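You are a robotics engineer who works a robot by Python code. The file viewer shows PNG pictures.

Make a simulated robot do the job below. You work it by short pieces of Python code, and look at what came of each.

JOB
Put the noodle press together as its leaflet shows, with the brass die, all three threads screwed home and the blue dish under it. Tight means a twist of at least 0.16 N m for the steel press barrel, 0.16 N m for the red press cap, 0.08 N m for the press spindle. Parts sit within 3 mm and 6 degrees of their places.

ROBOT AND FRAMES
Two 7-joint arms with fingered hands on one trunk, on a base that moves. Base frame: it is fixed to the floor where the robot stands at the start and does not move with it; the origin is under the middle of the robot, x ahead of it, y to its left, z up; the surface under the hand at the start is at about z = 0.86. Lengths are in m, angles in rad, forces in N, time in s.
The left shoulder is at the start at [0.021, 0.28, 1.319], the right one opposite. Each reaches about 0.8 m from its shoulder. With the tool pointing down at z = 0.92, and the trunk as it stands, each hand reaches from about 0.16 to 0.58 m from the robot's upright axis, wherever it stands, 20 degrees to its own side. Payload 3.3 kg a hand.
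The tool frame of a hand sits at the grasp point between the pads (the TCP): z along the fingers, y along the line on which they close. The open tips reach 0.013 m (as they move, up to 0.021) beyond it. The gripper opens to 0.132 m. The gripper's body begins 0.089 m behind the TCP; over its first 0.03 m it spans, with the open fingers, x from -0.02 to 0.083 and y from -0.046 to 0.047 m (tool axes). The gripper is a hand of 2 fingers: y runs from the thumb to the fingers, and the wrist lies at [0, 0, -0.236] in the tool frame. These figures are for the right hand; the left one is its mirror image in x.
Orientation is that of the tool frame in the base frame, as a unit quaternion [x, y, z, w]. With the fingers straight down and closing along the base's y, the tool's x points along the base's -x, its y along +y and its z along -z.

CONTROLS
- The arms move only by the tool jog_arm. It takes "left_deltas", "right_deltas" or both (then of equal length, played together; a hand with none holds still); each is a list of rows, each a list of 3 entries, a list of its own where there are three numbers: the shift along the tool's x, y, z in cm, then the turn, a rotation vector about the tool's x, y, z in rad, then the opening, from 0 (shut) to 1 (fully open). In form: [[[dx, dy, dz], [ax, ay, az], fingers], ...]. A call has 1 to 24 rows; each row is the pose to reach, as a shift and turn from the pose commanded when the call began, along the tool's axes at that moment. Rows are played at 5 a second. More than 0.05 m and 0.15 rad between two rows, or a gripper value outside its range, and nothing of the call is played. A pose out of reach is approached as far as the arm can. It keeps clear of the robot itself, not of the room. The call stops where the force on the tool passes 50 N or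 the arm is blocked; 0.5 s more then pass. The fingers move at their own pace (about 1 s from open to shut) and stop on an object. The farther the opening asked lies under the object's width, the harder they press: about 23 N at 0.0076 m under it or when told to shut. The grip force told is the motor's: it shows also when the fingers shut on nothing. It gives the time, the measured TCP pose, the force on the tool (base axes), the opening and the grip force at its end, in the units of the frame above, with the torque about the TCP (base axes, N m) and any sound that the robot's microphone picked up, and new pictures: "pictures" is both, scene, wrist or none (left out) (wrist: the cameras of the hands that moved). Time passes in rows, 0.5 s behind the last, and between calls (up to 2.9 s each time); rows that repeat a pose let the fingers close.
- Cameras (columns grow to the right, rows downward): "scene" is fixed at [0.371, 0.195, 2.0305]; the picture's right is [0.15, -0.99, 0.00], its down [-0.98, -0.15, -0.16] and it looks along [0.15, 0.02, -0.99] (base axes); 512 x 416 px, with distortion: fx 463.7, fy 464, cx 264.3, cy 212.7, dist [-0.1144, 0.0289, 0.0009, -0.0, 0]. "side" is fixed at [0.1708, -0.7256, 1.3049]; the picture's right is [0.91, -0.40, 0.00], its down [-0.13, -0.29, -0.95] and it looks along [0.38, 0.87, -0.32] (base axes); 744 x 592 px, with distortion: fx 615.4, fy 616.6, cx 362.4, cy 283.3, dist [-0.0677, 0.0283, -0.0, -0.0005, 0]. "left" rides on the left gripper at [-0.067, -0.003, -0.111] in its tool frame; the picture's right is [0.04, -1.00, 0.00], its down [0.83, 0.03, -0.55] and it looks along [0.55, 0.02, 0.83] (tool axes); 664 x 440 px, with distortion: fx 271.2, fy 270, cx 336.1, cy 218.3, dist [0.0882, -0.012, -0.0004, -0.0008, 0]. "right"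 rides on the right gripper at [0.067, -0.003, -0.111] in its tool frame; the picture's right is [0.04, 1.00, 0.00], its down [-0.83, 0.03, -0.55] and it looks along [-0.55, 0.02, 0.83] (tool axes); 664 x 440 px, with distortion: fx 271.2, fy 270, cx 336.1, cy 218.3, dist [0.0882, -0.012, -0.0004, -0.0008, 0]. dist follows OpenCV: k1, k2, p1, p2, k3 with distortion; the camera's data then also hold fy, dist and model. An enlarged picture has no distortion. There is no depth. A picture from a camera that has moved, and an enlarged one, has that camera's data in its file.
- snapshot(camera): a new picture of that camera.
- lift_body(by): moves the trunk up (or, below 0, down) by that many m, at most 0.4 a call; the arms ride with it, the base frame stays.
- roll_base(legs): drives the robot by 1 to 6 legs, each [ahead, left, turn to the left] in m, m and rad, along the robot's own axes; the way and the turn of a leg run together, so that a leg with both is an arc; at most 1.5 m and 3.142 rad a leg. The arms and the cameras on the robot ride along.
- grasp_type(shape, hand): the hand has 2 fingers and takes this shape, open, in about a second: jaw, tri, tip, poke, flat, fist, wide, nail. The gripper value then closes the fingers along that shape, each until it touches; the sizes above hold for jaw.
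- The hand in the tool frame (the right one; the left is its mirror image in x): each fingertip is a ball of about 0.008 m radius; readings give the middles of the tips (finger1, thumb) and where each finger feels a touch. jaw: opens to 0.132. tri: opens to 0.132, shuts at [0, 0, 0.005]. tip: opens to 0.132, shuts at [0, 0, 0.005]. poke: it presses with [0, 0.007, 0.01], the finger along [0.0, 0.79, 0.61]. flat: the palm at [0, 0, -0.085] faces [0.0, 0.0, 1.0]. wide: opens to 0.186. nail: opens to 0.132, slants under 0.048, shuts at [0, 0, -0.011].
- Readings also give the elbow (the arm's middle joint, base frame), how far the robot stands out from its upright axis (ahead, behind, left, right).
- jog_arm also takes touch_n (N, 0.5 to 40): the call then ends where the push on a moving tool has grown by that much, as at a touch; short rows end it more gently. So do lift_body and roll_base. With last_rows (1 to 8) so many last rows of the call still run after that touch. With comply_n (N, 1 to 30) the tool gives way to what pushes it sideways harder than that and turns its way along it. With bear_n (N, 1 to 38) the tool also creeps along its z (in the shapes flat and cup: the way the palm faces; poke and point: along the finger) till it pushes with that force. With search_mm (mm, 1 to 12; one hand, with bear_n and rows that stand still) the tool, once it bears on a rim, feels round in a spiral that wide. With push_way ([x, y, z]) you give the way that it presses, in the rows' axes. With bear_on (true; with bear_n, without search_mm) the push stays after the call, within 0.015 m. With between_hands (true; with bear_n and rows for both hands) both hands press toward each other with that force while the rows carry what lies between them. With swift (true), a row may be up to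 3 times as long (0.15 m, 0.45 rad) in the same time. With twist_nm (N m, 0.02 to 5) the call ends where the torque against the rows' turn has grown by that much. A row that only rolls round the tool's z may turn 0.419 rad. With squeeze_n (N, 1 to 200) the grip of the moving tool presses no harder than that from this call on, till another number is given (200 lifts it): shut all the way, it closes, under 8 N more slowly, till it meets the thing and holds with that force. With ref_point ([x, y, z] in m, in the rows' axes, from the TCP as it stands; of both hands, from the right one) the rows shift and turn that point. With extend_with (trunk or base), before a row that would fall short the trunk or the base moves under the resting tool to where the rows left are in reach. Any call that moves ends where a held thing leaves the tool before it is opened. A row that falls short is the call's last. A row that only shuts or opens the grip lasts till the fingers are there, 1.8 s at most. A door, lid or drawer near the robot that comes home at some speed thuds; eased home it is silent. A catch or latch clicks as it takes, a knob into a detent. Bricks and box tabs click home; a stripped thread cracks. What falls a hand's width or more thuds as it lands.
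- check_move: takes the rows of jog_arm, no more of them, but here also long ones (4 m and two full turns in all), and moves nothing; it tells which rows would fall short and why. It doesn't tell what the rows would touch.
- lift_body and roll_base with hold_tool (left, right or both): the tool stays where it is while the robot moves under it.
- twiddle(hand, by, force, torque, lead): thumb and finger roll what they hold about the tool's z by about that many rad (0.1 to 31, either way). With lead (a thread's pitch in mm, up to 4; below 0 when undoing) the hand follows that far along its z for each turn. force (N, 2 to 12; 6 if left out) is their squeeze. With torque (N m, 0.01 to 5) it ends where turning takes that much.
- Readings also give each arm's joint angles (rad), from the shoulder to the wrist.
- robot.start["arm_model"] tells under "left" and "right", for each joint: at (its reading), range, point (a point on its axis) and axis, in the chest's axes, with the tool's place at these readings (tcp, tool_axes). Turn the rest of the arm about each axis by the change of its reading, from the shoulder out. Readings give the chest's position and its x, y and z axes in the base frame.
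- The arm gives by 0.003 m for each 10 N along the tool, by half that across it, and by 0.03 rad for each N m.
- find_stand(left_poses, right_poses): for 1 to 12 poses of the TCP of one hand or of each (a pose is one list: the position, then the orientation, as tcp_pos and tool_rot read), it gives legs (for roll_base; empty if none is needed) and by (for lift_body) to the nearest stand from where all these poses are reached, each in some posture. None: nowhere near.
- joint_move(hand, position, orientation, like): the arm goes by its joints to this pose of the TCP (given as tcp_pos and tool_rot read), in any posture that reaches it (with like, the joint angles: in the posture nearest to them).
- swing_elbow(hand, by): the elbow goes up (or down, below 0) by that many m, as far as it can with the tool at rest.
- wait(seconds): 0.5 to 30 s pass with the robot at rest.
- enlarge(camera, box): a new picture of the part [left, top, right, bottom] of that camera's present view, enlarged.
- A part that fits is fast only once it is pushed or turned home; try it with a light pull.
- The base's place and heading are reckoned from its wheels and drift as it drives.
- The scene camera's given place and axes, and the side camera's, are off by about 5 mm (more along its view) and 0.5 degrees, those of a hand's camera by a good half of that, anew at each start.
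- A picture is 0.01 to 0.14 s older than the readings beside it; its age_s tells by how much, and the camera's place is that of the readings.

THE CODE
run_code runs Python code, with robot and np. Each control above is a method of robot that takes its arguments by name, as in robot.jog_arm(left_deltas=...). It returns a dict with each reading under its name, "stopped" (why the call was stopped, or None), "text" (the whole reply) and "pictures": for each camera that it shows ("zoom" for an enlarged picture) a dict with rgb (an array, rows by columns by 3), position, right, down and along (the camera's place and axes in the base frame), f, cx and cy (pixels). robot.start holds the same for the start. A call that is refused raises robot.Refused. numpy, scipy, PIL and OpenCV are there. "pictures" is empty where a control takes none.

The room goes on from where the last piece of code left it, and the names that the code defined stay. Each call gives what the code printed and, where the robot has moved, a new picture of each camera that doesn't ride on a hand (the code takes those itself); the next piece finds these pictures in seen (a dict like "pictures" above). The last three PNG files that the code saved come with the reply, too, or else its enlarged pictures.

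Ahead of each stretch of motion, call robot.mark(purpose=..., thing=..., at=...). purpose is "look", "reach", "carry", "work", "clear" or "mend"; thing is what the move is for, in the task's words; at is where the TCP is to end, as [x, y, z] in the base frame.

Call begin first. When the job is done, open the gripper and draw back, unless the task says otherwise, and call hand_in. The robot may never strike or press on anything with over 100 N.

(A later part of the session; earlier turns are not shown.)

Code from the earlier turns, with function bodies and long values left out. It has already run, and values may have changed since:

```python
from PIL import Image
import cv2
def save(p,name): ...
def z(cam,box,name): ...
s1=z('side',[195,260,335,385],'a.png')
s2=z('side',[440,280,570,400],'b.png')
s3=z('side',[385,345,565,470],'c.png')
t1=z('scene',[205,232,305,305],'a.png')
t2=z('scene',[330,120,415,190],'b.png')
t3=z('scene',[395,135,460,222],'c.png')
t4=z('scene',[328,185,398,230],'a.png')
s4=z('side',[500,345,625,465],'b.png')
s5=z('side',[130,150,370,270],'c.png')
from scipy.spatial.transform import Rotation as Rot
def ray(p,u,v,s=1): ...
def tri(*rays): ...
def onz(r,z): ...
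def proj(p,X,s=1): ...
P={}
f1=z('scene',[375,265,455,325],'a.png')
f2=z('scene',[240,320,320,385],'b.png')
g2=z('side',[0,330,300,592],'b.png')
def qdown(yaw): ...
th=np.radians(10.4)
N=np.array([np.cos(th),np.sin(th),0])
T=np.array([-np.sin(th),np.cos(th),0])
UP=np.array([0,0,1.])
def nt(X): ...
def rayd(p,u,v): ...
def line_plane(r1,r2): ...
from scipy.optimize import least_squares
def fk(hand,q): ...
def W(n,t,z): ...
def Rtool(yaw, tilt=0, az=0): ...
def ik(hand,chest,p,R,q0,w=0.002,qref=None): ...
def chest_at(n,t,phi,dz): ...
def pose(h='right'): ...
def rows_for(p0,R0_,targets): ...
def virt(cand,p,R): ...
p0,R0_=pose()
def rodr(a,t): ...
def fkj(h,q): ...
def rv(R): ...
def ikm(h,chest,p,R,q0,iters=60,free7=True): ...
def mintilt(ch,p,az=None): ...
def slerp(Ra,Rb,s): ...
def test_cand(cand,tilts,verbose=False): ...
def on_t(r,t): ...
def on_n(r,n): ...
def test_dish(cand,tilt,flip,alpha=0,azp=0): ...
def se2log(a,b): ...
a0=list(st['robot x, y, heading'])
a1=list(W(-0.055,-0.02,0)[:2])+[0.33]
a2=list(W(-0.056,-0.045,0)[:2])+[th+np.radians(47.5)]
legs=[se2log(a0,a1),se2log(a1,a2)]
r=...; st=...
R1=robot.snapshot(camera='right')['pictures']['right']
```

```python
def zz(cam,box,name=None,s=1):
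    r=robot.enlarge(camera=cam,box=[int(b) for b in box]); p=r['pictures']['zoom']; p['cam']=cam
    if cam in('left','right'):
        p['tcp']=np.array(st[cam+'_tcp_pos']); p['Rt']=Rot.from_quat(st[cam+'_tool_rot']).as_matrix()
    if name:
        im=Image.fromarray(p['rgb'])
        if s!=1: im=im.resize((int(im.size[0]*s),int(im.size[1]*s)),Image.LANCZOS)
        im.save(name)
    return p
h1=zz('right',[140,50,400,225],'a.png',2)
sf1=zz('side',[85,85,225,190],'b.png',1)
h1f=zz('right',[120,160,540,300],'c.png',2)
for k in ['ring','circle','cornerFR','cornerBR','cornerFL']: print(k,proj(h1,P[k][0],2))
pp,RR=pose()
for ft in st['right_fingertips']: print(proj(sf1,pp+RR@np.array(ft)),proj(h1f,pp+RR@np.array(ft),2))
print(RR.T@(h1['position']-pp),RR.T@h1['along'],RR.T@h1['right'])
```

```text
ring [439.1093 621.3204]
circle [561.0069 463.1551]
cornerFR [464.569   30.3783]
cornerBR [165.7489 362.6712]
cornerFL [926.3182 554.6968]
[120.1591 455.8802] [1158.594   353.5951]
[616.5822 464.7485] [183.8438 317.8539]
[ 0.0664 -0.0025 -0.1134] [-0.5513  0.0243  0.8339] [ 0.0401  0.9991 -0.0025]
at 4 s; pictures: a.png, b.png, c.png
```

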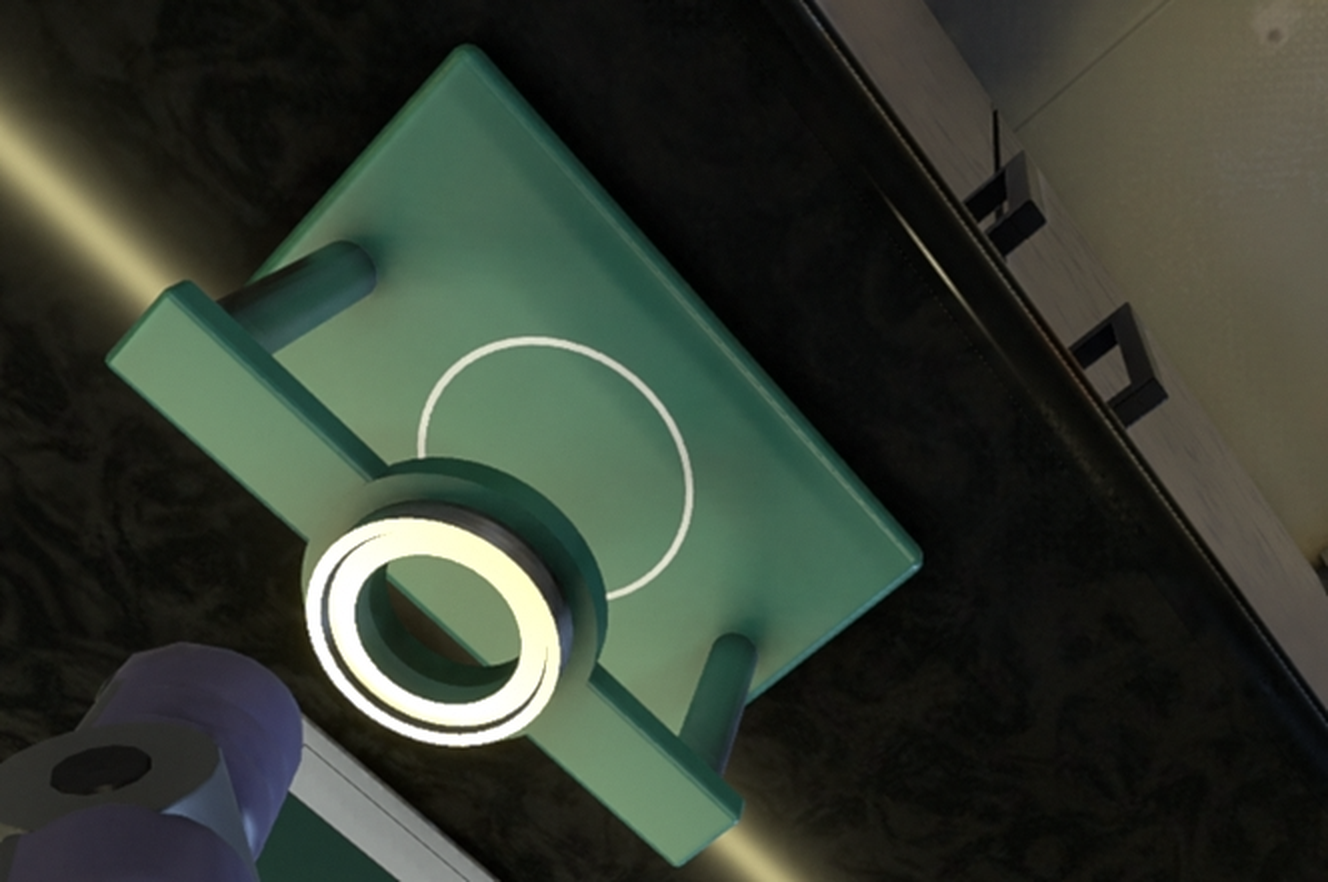

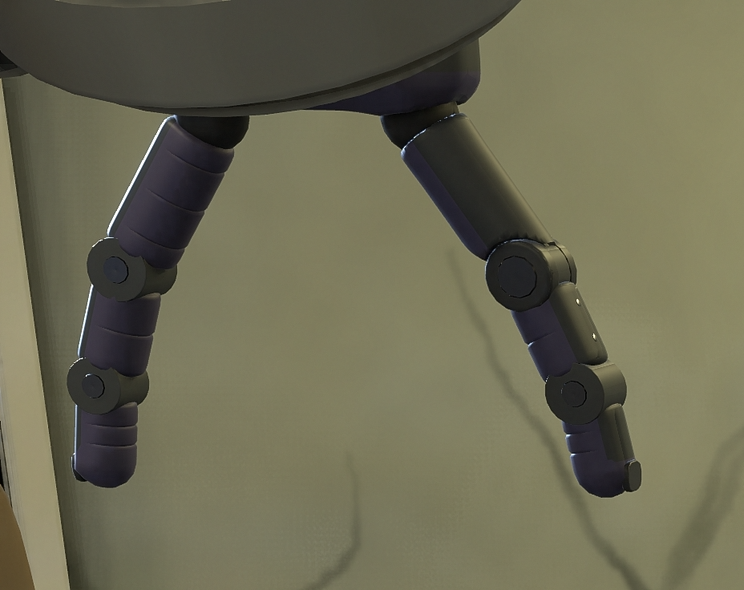

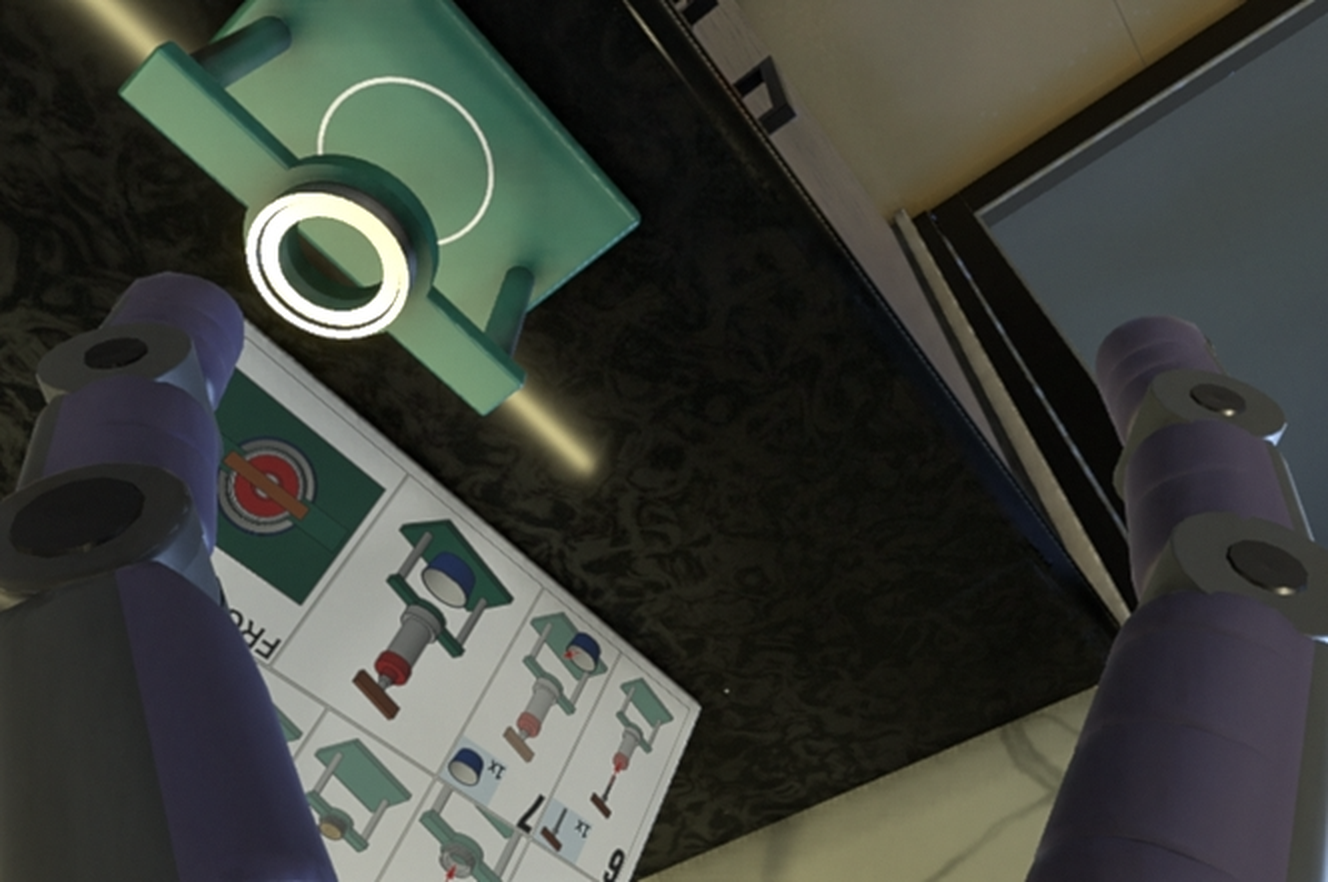

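```python
from scipy.ndimage import map_coordinates, gaussian_filter
def projN(p,X):
    q=np.atleast_2d(X)-p['position']; d=q@p['along']
    return np.c_[p['cx']+p['f']*(q@p['right'])/d,p['cy']+p['f']*(q@p['down'])/d]
def backN(p,uv,z):
    d=p['along']+np.outer((uv[:,0]-p['cx'])/p['f'],p['right'])+np.outer((uv[:,1]-p['cy'])/p['f'],p['down'])
    return p['position']+d*((z-p['position'][2])/d[:,2])[:,None]
def circ(c,r,a): return np.c_[c[0]+r*np.cos(a),c[1]+r*np.sin(a),np.full(len(a),c[2])]
def fitc(p,uv0,zc,r,srch=(6,3,2),pol=0,arcs=None,s=1,fixr=False,ridge=False,c0=None,sig=0.8):
    c=onz(ray(p,uv0[0],uv0[1],s),zc) if c0 is None else np.array(c0,float)
    img=gaussian_filter(p['rgb'].astype(float),(sig,sig,0))
    a=np.radians(np.arange(0,360,3.)) if arcs is None else np.radians(np.concatenate([np.arange(x,y,3.) for x,y in arcs]))
    for S in srch:
        uv=projN(p,circ(c,r,a)); tg=projN(p,circ(c,r,a+0.01))-uv; nrm=np.c_[tg[:,1],-tg[:,0]]; nrm/=np.linalg.norm(nrm,axis=1)[:,None]
        out=projN(p,circ(c,r*1.01,a))-uv; nrm*=np.sign((nrm*out).sum(1))[:,None]
        k=np.arange(-S,S+.01,0.2); g=uv[:,None,:]+k[None,:,None]*nrm[:,None,:]
        v=np.stack([map_coordinates(img[...,ch],[g[...,1],g[...,0]],order=3,mode='nearest') for ch in range(3)],-1)
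        d=np.gradient(v,axis=1)
        sc=v.sum(-1) if ridge else (np.linalg.norm(d,axis=-1) if pol==0 else pol*d.sum(-1))
        e=g[np.arange(len(a)),sc.argmax(1)]
        ok=(e[:,0]>2)&(e[:,1]>2)&(e[:,0]<img.shape[1]-3)&(e[:,1]<img.shape[0]-3); e=e[ok]
        X=backN(p,e,zc)[:,:2]
        f=lambda x:(np.linalg.norm(X-x[:2],axis=1)-(r if fixr else x[2]))*1000
        so=least_squares(f,np.r_[c[:2],r],loss='cauchy',f_scale=0.15,x_scale=1e-3); c=np.r_[so.x[:2],zc]; r=r if fixr else so.x[2]
    return dict(c=c,r=r,uv=projN(p,c)[0],e=e,res=np.median(np.abs(so.fun)),p=p,a=a)
def show(p,fits,name,s=2,crop=None,extra=[]):
    im=cv2.resize(p['rgb'],None,fx=s,fy=s,interpolation=cv2.INTER_CUBIC)
    for F in fits:
        for u,v in projN(p,circ(F['c'],F['r'],np.radians(np.arange(0,360,6.)))): cv2.circle(im,(int((u+.5)*s),int((v+.5)*s)),1,(255,0,0),-1)
        for u,v in F.get('e',[]): cv2.circle(im,(int((u+.5)*s),int((v+.5)*s)),0,(0,255,255),-1)
    for X in extra:
        u,v=projN(p,X)[0]; cv2.drawMarker(im,(int((u+.5)*s),int((v+.5)*s)),(255,0,255),cv2.MARKER_CROSS,14,1)
    if crop: im=im[crop[1]:crop[3],crop[0]:crop[2]]
    Image.fromarray(im).save(name)
def rep(n,F): print('%-14s'%n,F['c'],'r %.2f res %.2f'%(F['r']*1000,F['res']))
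F={}
F['ring_sc']=fitc(t1,(496,400),0.990,0.030,pol=-1,s=2); F['ringin_sc']=fitc(t1,(496,400),0.987,0.020,pol=1,s=2)
F['cir_sc']=fitc(t1,(509,421),0.8755,0.0415,ridge=True,s=2,arcs=[(125,255),(305,325)])
sr=zz('side',[228,265,292,310]); 
F['ring_h']=fitc(h1,(434,631),0.990,0.030,pol=-1,s=2); F['cir_h']=fitc(h1,(555,470),0.8755,0.0415,ridge=True,s=2,arcs=[(90,290)])
F['cir_sd']=fitc(s1,(352,396),0.8755,0.0415,ridge=True,arcs=[(20,290)])
F['die_sc']=fitc(t4,(685,423),0.886,0.0248,s=2,srch=(4,2))
for k,v in F.items(): rep(k,v)
show(t1,[F['ring_sc'],F['ringin_sc'],F['cir_sc']],'a.png'); show(h1,[F['ring_h'],F['cir_h']],'b.png'); show(sr,[],'c.png',s=1.5)
```

```text
ring_sc        [0.4075 0.2255 0.99  ] r 29.77 res 0.04
ringin_sc      [0.4075 0.2255 0.987 ] r 19.92 res 0.04
cir_sc         [0.4072 0.2249 0.8755] r 40.81 res 0.07
ring_h         [0.4088 0.2287 0.99  ] r 29.90 res 0.03
cir_h          [0.4081 0.2282 0.8755] r 40.78 res 0.03
cir_sd         [0.402  0.2275 0.8755] r 40.55 res 0.11
die_sc         [ 0.6031 -0.0514  0.886 ] r 24.29 res 0.03
at 4 s; pictures: a.png, b.png, c.png
```

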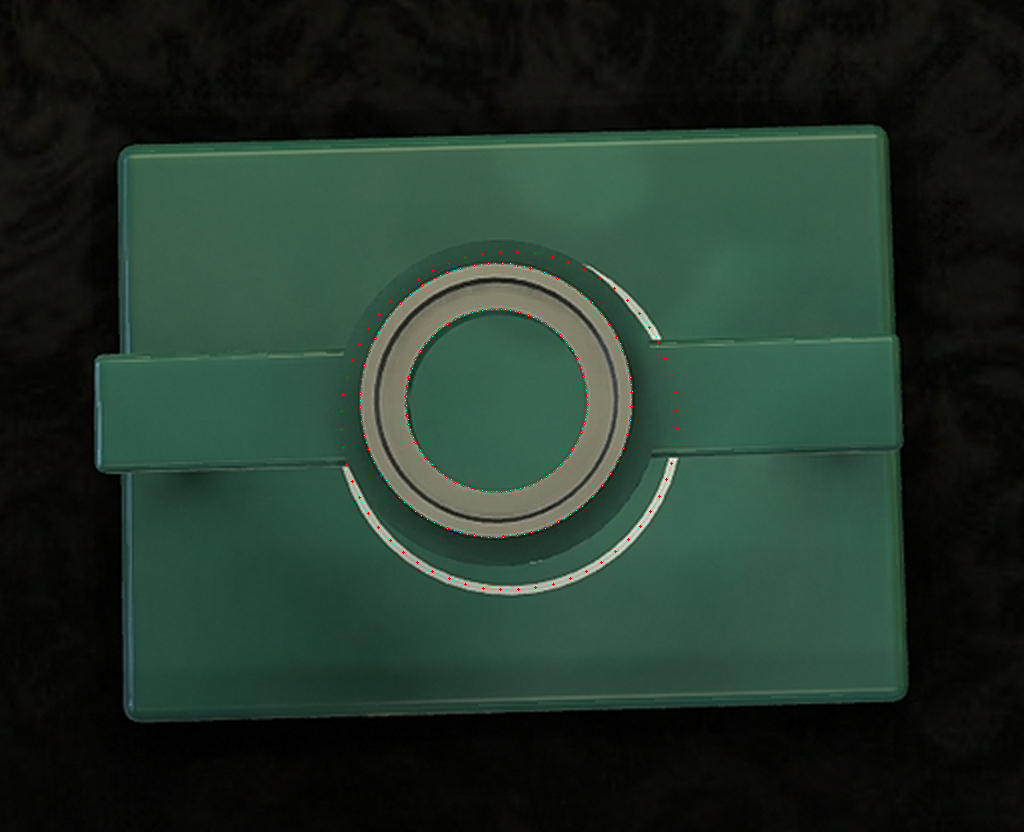

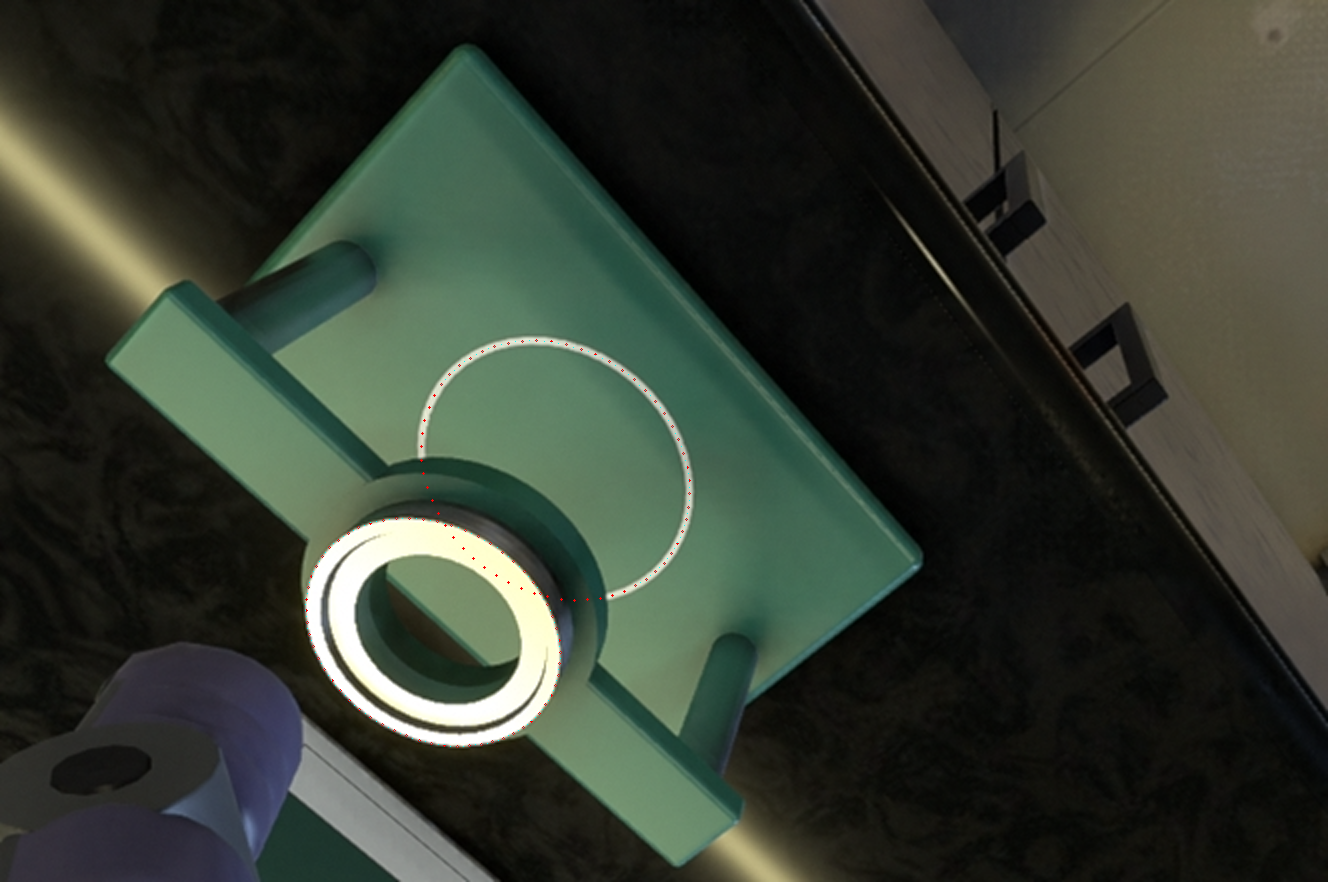

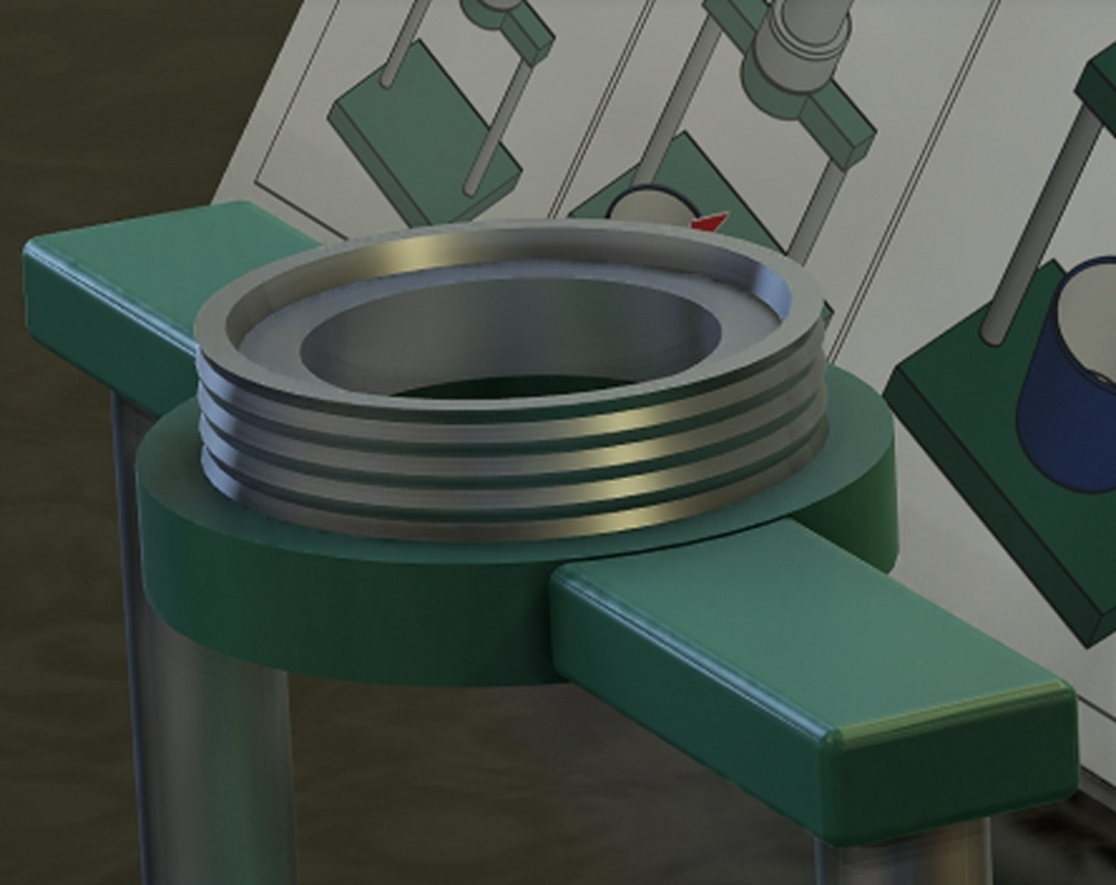

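```python
from scipy.interpolate import PchipInterpolator
from scipy.spatial.transform import Slerp
G={'right':1.0}
def plan(wps,vmax=0.04,wmax=0.13,nmin=2,start=None,ease=True):
    # wps: list of (p,R,g); smooth path from the present pose, eased at both ends
    p0,R0=pose() if start is None else start
    Ps=np.array([p0]+[w[0] for w in wps]); Rs=[R0]+[w[1] for w in wps]; gs=[G['right']]+[w[2] for w in wps]
    seg=[max(np.linalg.norm(Ps[i+1]-Ps[i])/vmax,np.linalg.norm(rv(Rs[i+1]@Rs[i].T))/wmax,1e-3) for i in range(len(wps))]
    s=np.r_[0,np.cumsum(seg)]; fp=PchipInterpolator(s,Ps) if len(wps)>1 else (lambda u:Ps[0]+(Ps[1]-Ps[0])*u/s[-1])
    sl=Slerp(s,Rot.from_matrix(np.array(Rs)))
    n=max(nmin,int(np.ceil(s[-1]))+(2 if ease else 0))
    while True:
        wt=np.ones(n)
        if ease and n>=4: wt[0]=0.45; wt[1]=0.85; wt[-1]=0.3; wt[-2]=0.7
        u=np.clip(np.cumsum(wt)/wt.sum()*s[-1],0,s[-1])
        out=[(np.array(fp(x)),sl(x).as_matrix(),float(np.interp(x,s,gs))) for x in u]
        a=[(p0,R0,0)]+out
        if all(np.linalg.norm(a[i+1][0]-a[i][0])<0.049 and np.linalg.norm(rv(a[i+1][1]@a[i][1].T))<0.147 for i in range(n)): return out
        n+=1
def brief(r):
    p=np.array(r['right_tcp_pos']); R=Rot.from_quat(r['right_tool_rot']).as_matrix()
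    print('t',r['clock'],'stopped:',r['stopped'],'| tcp',p,'nt',nt(p)[:2],'z-axis',R[:,2],'yaw %.1f'%np.degrees(np.arctan2(-R[1,0],-R[0,0])))
    print('   F',r['right_force'],'M',r['right_torque'],'w',r['right_width'],'grip',r['right_gripper_force'],'q',r['right_joint angles'],'elbow',nt(np.array(r['right_elbow'])))
    skip=('clock','left_','right_tcp_pos','right_tool_rot','right_force:','right_torque:','right_width','right_gripper_force','right_shape','right_joint','right_elbow','trunk travel','robot x','stands out','chest ')
    for l in r['text'].split('\n'):
        if not l.startswith(skip): print('   ',l)
def chk(tg):
    p0,R0=pose(); idx=list(range(len(tg))) if len(tg)<=24 else [int(round(x)) for x in np.linspace(0,len(tg)-1,24)]
    return robot.check_move(right_deltas=rows_for(p0,R0,[tg[i] for i in idx])).get('right hand would fall short')
def run(tg,check=True,quiet=False,**kw):
    global st
    if check:
        s=chk(tg)
        if s: raise RuntimeError('short: '+str(s))
    k=int(np.ceil(len(tg)/24)); m=int(np.ceil(len(tg)/k)); base=pose()
    for i in range(0,len(tg),m):
        part=tg[i:i+m]
        r=robot.jog_arm(right_deltas=rows_for(base[0],base[1],part),**kw); st=r; G['right']=part[-1][2]; base=part[-1][:2]
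        if r['stopped']: break
    if not quiet: brief(r)
    return r
def hv(name=None):
    p=robot.snapshot(camera='right')['pictures']['right']
    if name: Image.fromarray(p['rgb']).resize((1328,880),Image.LANCZOS).save(name)
    return p
YD=np.radians(57)
die=np.array([0.6035,-0.049,0.886])
tg=plan([(np.array([0.43,0.11,1.09]),Rtool(YD),0.8),(die+[-0.02,0.015,0.10],Rtool(YD),0.6),(die+[0,0,0.04],Rtool(YD),0.54)])
print(len(tg),chk(tg))
robot.mark(purpose='reach',thing='brass die',at=list(die+[0,0,0.005]))
r=run(tg); hv('a.png'); d1=zz('side',[395,330,505,425],'b.png')
```

```text
16 None
t 8.9 stopped: None | tcp [ 0.6027 -0.0504  0.9275] nt [ 0.5837 -0.1584] z-axis [-0.0027  0.0008 -1.    ] yaw 57.0
   F [-0.2, -0.5, -0.2] M [0.03, 0.01, 0.04] w 0.0713 grip 0.0 q [1.634, 1.15, -2.217, 1.351, -0.995, 0.148, 0.272] elbow [ 0.4536 -0.2788  1.3386]
    right_fingertips: [[0.0, 0.0425, 0.0053], [-0.0002, -0.044, 0.0052]]
    right joints allow a turn about the tool's z of: [2.793, -3.316]
at 9 s; pictures: scene, side, a.png, b.png
```

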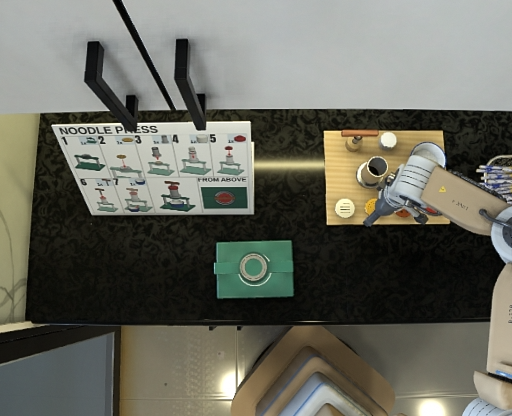

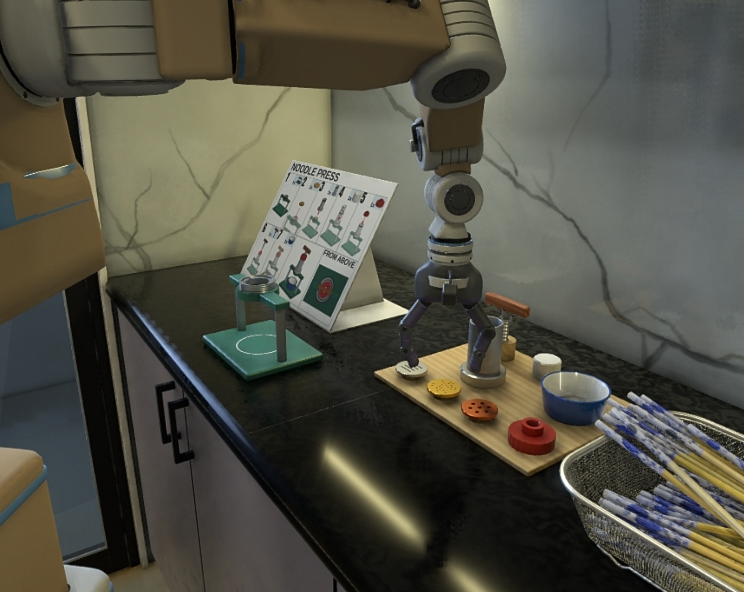

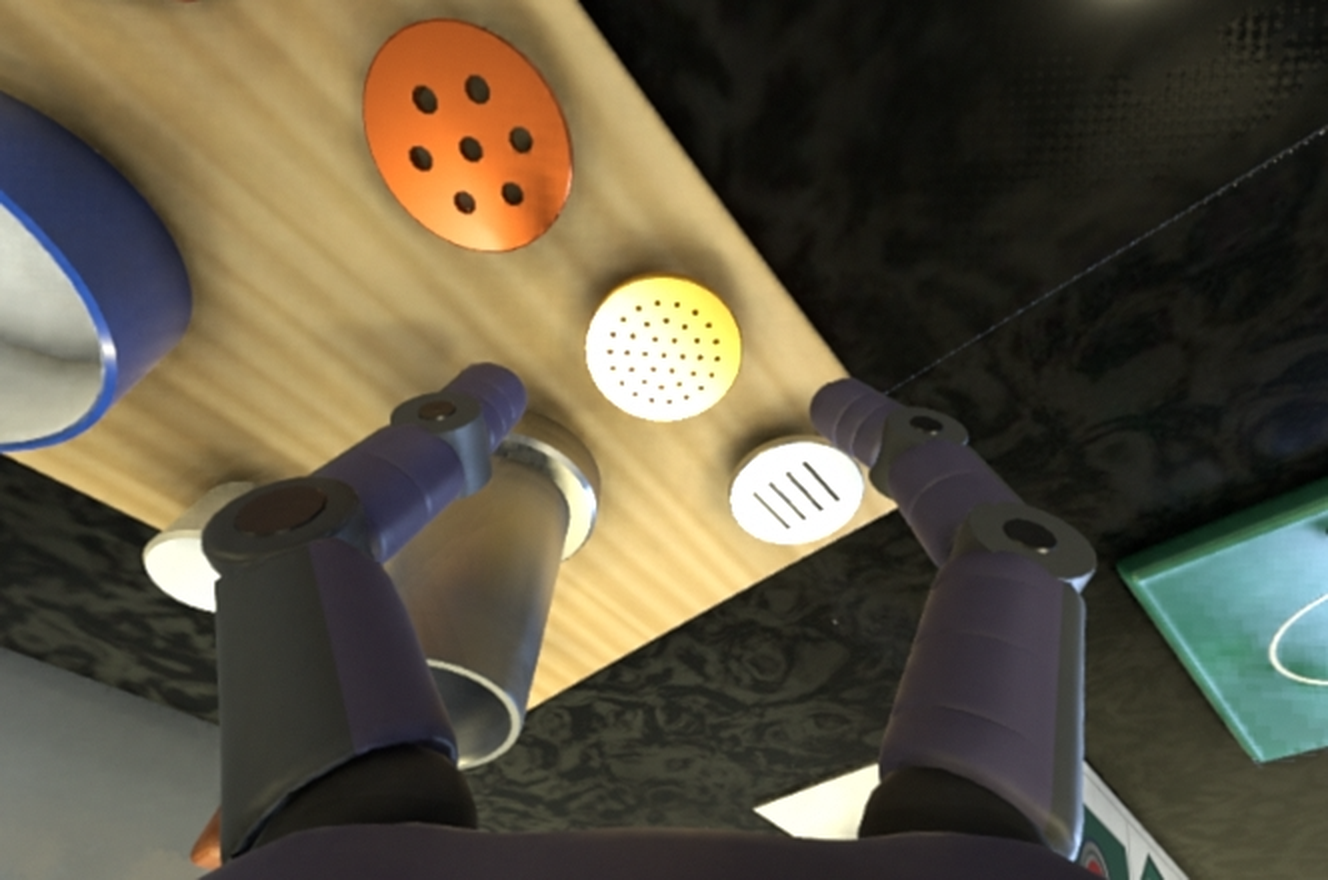

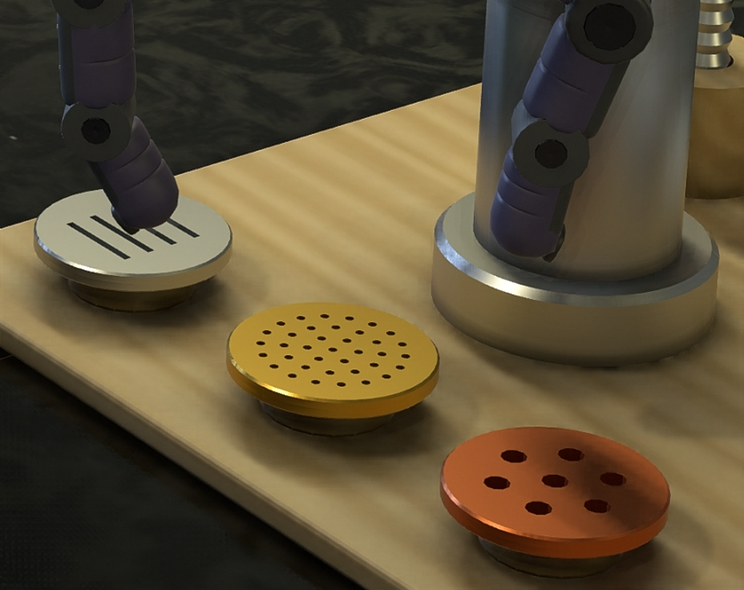

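```python
h2=zz('right',[170,0,470,280],'a.png',2)
h2b=zz('right',[215,125,455,235],'b.png',2)
def tips(state=None):
    s=st if state is None else state
    p=np.array(s['right_tcp_pos']); R=Rot.from_quat(s['right_tool_rot']).as_matrix()
    return [p+R@np.array(f) for f in s['right_fingertips']]
tp2=tips(); print([proj(d1,x) for x in tp2],[proj(h2b,x,2) for x in tp2])
pp,RR=pose(); print(RR.T@(h2['position']-pp),RR.T@h2['along'],RR.T@h2['right'])
im=cv2.resize(d1['rgb'][100:300,40:640],None,fx=2,fy=2,interpolation=cv2.INTER_CUBIC); im=np.clip(im*1.8,0,255).astype(np.uint8); Image.fromarray(im).save('c.png')
```

```text
[array([173.0761, 193.2394]), array([552.0417, 219.6156])] [array([1138.0418,  574.1228]), array([153.2623, 542.9625])]
[ 0.0667 -0.002  -0.1112] [-0.5506  0.0244  0.8343] [ 0.0407  0.9991 -0.0023]
at 9 s; pictures: a.png, b.png, c.png
```

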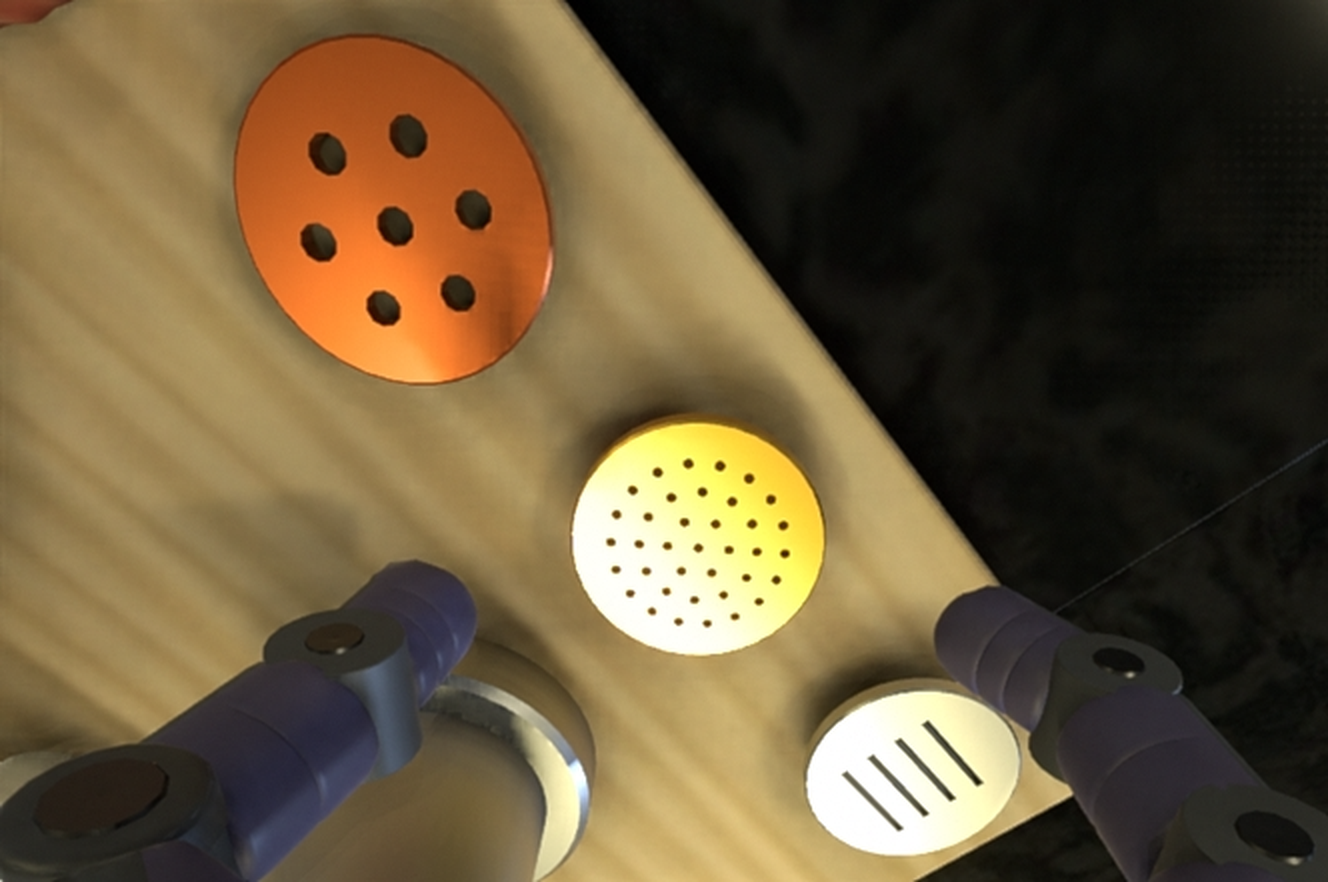

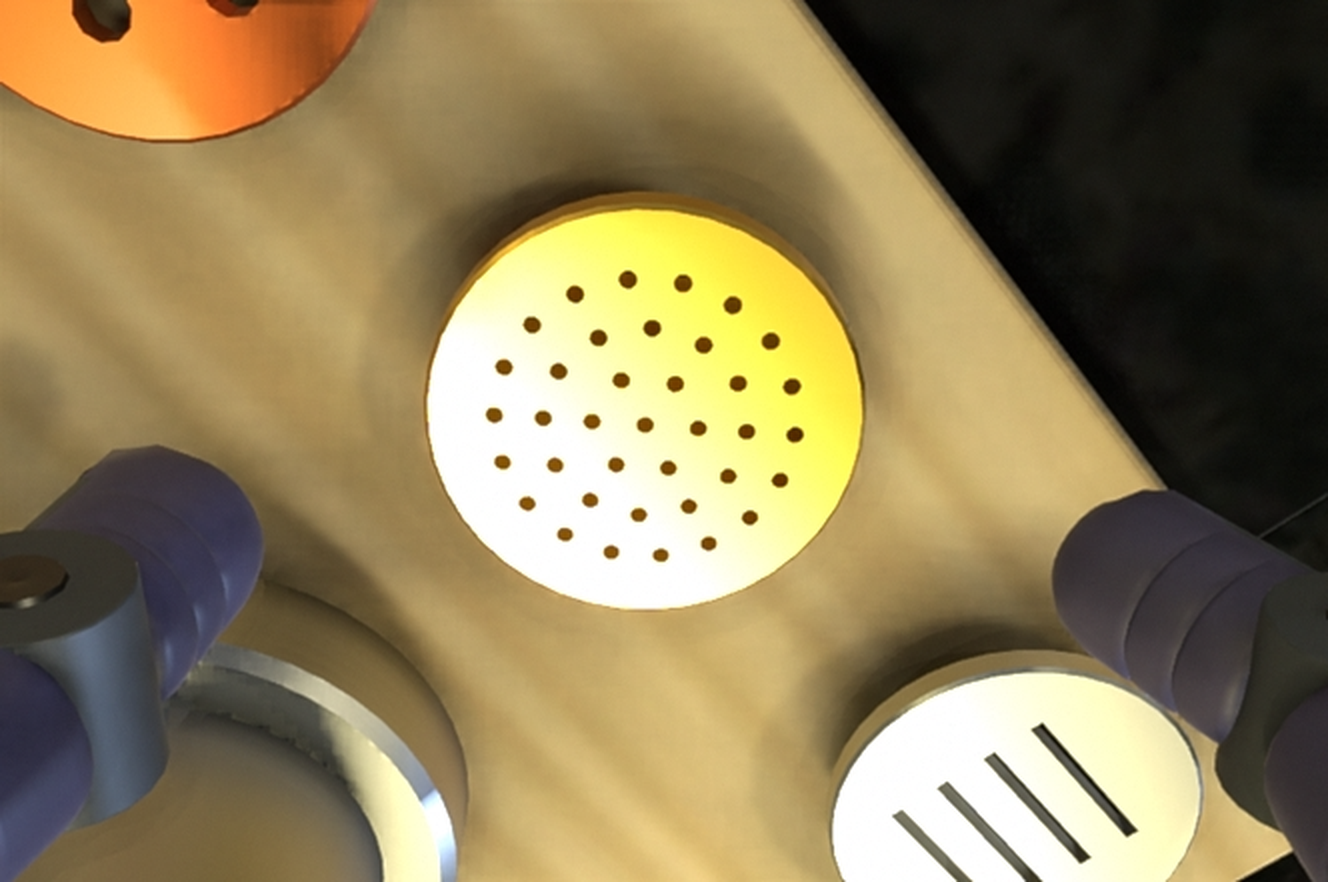

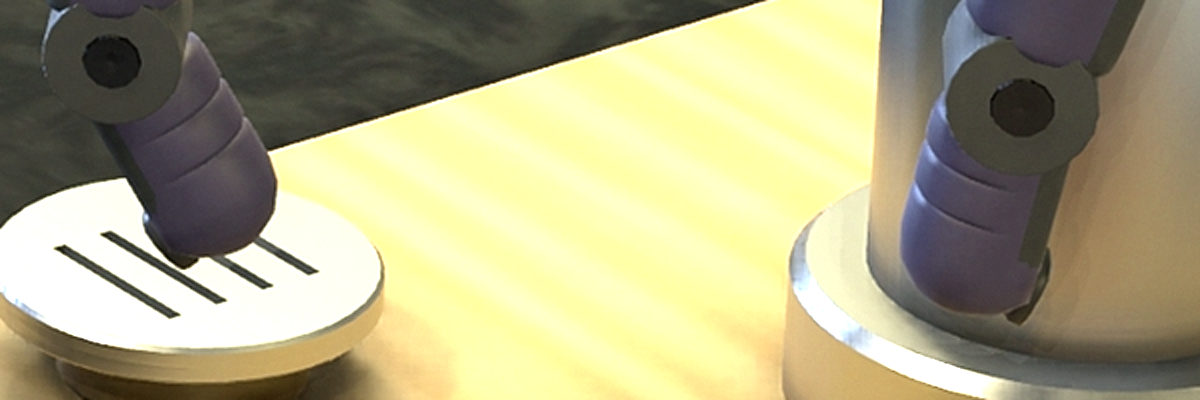

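```python
for p in (t1,t2,t3,t4,f1,f2): p['cam']='scene'
for p in (s1,s2,s3,s4,s5): p['cam']='side'
CAL={'scene':np.zeros(6),'side':np.zeros(6),'right':np.zeros(6)}
def cc(p,cal=None):
    if p.get('corrected'): return p
    c=(CAL if cal is None else cal)[p['cam']]; B=np.array([p['right'],p['down'],p['along']]).T
    U,_,Vt=np.linalg.svd(B); B=U@Vt
    B2=B@Rot.from_rotvec(c[3:]).as_matrix(); q=dict(p); q['position']=p['position']+B@c[:3]; q['right'],q['down'],q['along']=B2.T; q['corrected']=True
    return q
def px(u,v,s=1): return np.array([(u+.5)/s-.5,(v+.5)/s-.5])
F['ring_sd']=fitc(sr,(510,314),0.990,0.030,s=1.5,srch=(5,3),arcs=[(160,340)],fixr=False); 
OBS=[] # (pic, landmark name or xyz, uv, sigma mm)
def ob(p,L,uv,sig=0.3): OBS.append((p,L,np.array(uv,float),sig))
ob(t1,'ring',F['ring_sc']['uv']); ob(h1,'ring',F['ring_h']['uv'],0.8); ob(sr,'ring',px(510,314,1.5),0.4)
ob(t1,'circle',F['cir_sc']['uv']); ob(h1,'circle',F['cir_h']['uv'],0.8); ob(s1,'circle',F['cir_sd']['uv'])
ob(t4,'die',px(685,423,2)); ob(s3,'die',(241,208)); ob(d1,'die',(333,349.5)); ob(h2b,'die',px(645,425,2))
ob(t3,'copper',px(275,695,2)); ob(s3,'copper',(388,293)); ob(d1,'copper',(555,481)); ob(h2,'copper',px(395,226,2))
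ob(t4,'steeldie',px(248,425.5,2)); ob(d1,'steeldie',(133,230),0.5); ob(h2,'steeldie',px(913,777,2),0.5)
for k,(pa,ua),(pb,ub) in [('barreltop',(t2,(566,554)),(s2,(279,203))),('piston',(t2,(705,234)),(s2,(580,386))),('cap',(t3,(600,641)),(s3,(608,359))),('dish',(t3,(517,241)),(s4,(435,203))),('holder',(t2,(301,257)),(s2,(370,293)))]:
    ob(pa,k,px(*ua,2),0.7); ob(pb,k,ub,0.9)
ob(d1,tp2[0],(143.5,195),0.6); ob(d1,tp2[1],(526,223),0.6)
ob(h2b,tp2[0],px(1147,582,2),0.5); ob(h2b,tp2[1],px(160,545,2),0.5)
tp1=[h1['tcp']+h1['Rt']@np.array(f) for f in [[0.0001,0.0734,0.0046],[0.0004,-0.0736,0.0049]]]
ob(sf1,tp1[0],(108,459),1.5); ob(sf1,tp1[1],(601,468),1.5)
LM={k:P[k][0].copy() for k in ['ring','circle','die','copper','steeldie','barreltop','piston','cap','dish','holder']}
def bundle(verbose=True):
    global CAL
    names=list(LM); cams=['scene','side','right']
    pri={'scene':[.007,.007,.009,.008,.008,.012],'side':[.007,.005,.009,.007,.012,.007],'right':[.002,.002,.003,.004,.004,.004]}
    x0=np.r_[np.concatenate([CAL[c] for c in cams]),np.concatenate([LM[k] for k in names])]
    def f(x,det=False):
        cal={c:x[6*i:6*i+6] for i,c in enumerate(cams)}; L={k:x[18+3*i:21+3*i] for i,k in enumerate(names)}; r=[]
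        for p,l,uv,sg in OBS:
            q=cc(p,cal); X=L[l] if isinstance(l,str) else l
            e=(projN(q,X)[0]-uv)*((X-q['position'])@q['along'])/q['f']*1000; r.append(e/sg)
            if det and np.abs(e/sg).max()>1.5: print('  res',p['cam'],l,e)
        r+= [cal[c]/np.array(pri[c]) for c in cams]
        r.append((L['ring'][:2]-L['circle'][:2])/0.0003); r.append(np.array([L['die'][2]-L['copper'][2],L['die'][2]-L['steeldie'][2]])/0.0003)
        return np.concatenate(r)
    s=least_squares(f,x0,x_scale=1e-3,loss='soft_l1'); x=s.x
    CAL={c:x[6*i:6*i+6] for i,c in enumerate(cams)}
    for i,k in enumerate(names): LM[k]=x[18+3*i:21+3*i]
    if verbose:
        f(x,True); sd=np.sqrt(np.diag(np.linalg.inv(s.jac.T@s.jac)))
        for c in cams: print(c,CAL[c])
        for i,k in enumerate(names): print(k,LM[k],np.round(sd[18+3*i:21+3*i]*1000,1))
bundle()
q=cc(h2b); rep('die',fitc(q,(645,425),LM['die'][2],0.0245,s=2,pol=-1))
q=cc(d1); print('die side top/bot',on_t(ray(q,333,399),LM['die']@T-0.022),on_t(ray(q,333,417),LM['die']@T-0.022))
```

```text
res side [ 0.5671 -0.0272  0.9223] [ 0.9974 -0.0396]
scene [ 0.0015  0.0008  0.0005  0.0026 -0.0049 -0.0069]
side [ 0.001   0.0009 -0.0026  0.0018  0.0052 -0.0008]
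right [-0.001  -0.0003 -0.0011 -0.0008  0.0029 -0.0012]
ring [0.4088 0.2285 0.9899] [0.9 1.3 0.9]
circle [0.4087 0.2285 0.8746] [1.  1.3 1.1]
die [ 0.6071 -0.047   0.8829] [0.6 0.7 0.8]
copper [ 0.6199 -0.1192  0.8829] [0.6 0.7 0.8]
steeldie [0.5945 0.0281 0.8828] [0.6 0.8 0.8]
barreltop [ 0.6913 -0.0244  0.9627] [0.9 1.  1.2]
piston [ 0.7867 -0.0587  0.8979] [1.1 1.1 1.4]
cap [ 0.6452 -0.1992  0.896 ] [1.  0.9 1.3]
dish [ 0.7473 -0.1626  0.9078] [1.1 1.  1.4]
holder [0.7681 0.0272 0.8984] [1.2 1.2 1.5]
die            [ 0.6072 -0.0471  0.8829] r 24.21 res 0.01
die side top/bot [ 0.5915 -0.0722  0.8861] [ 0.5918 -0.0722  0.8814]
at 9 s; pictures: none, as the robot has not moved
```

```python
Rg=Rtool(YD); pg=np.r_[LM['die'][:2],0.8872]+Rg[:,1]*0.0005
robot.mark(purpose='reach',thing='brass die',at=list(pg))
tg=plan([(pg+[0,0,0.018],Rg,0.5),(pg,Rg,0.47)],vmax=0.014)
r=run(tg)
hv('a.png'); d2=zz('side',[405,350,485,415],'b.png'); print([proj(cc(d2),x) for x in tips()],proj(cc(d2),LM['die']))
```

```text
t 10.3 stopped: None | tcp [ 0.6055 -0.0453  0.8862] nt [ 0.5874 -0.1539] z-axis [-0.001   0.0018 -1.    ] yaw 57.0
   F [-0.5, -1.1, -0.7] M [0.0, 0.0, 0.0] w 0.0625 grip 0.0 q [1.48, 1.075, -2.208, 1.236, -0.866, 0.171, 0.278] elbow [ 0.4579 -0.2631  1.313 ]
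    right_fingertips: [[-0.0004, 0.0384, 0.0055], [0.0004, -0.0397, 0.0055]]
    right joints allow a turn about the tool's z of: [2.967, -3.316]
[array([108.2858, 321.8022]), array([595.5322, 361.4097])] [360.9161 331.8736]
at 10 s; pictures: scene, side, a.png, b.png
```

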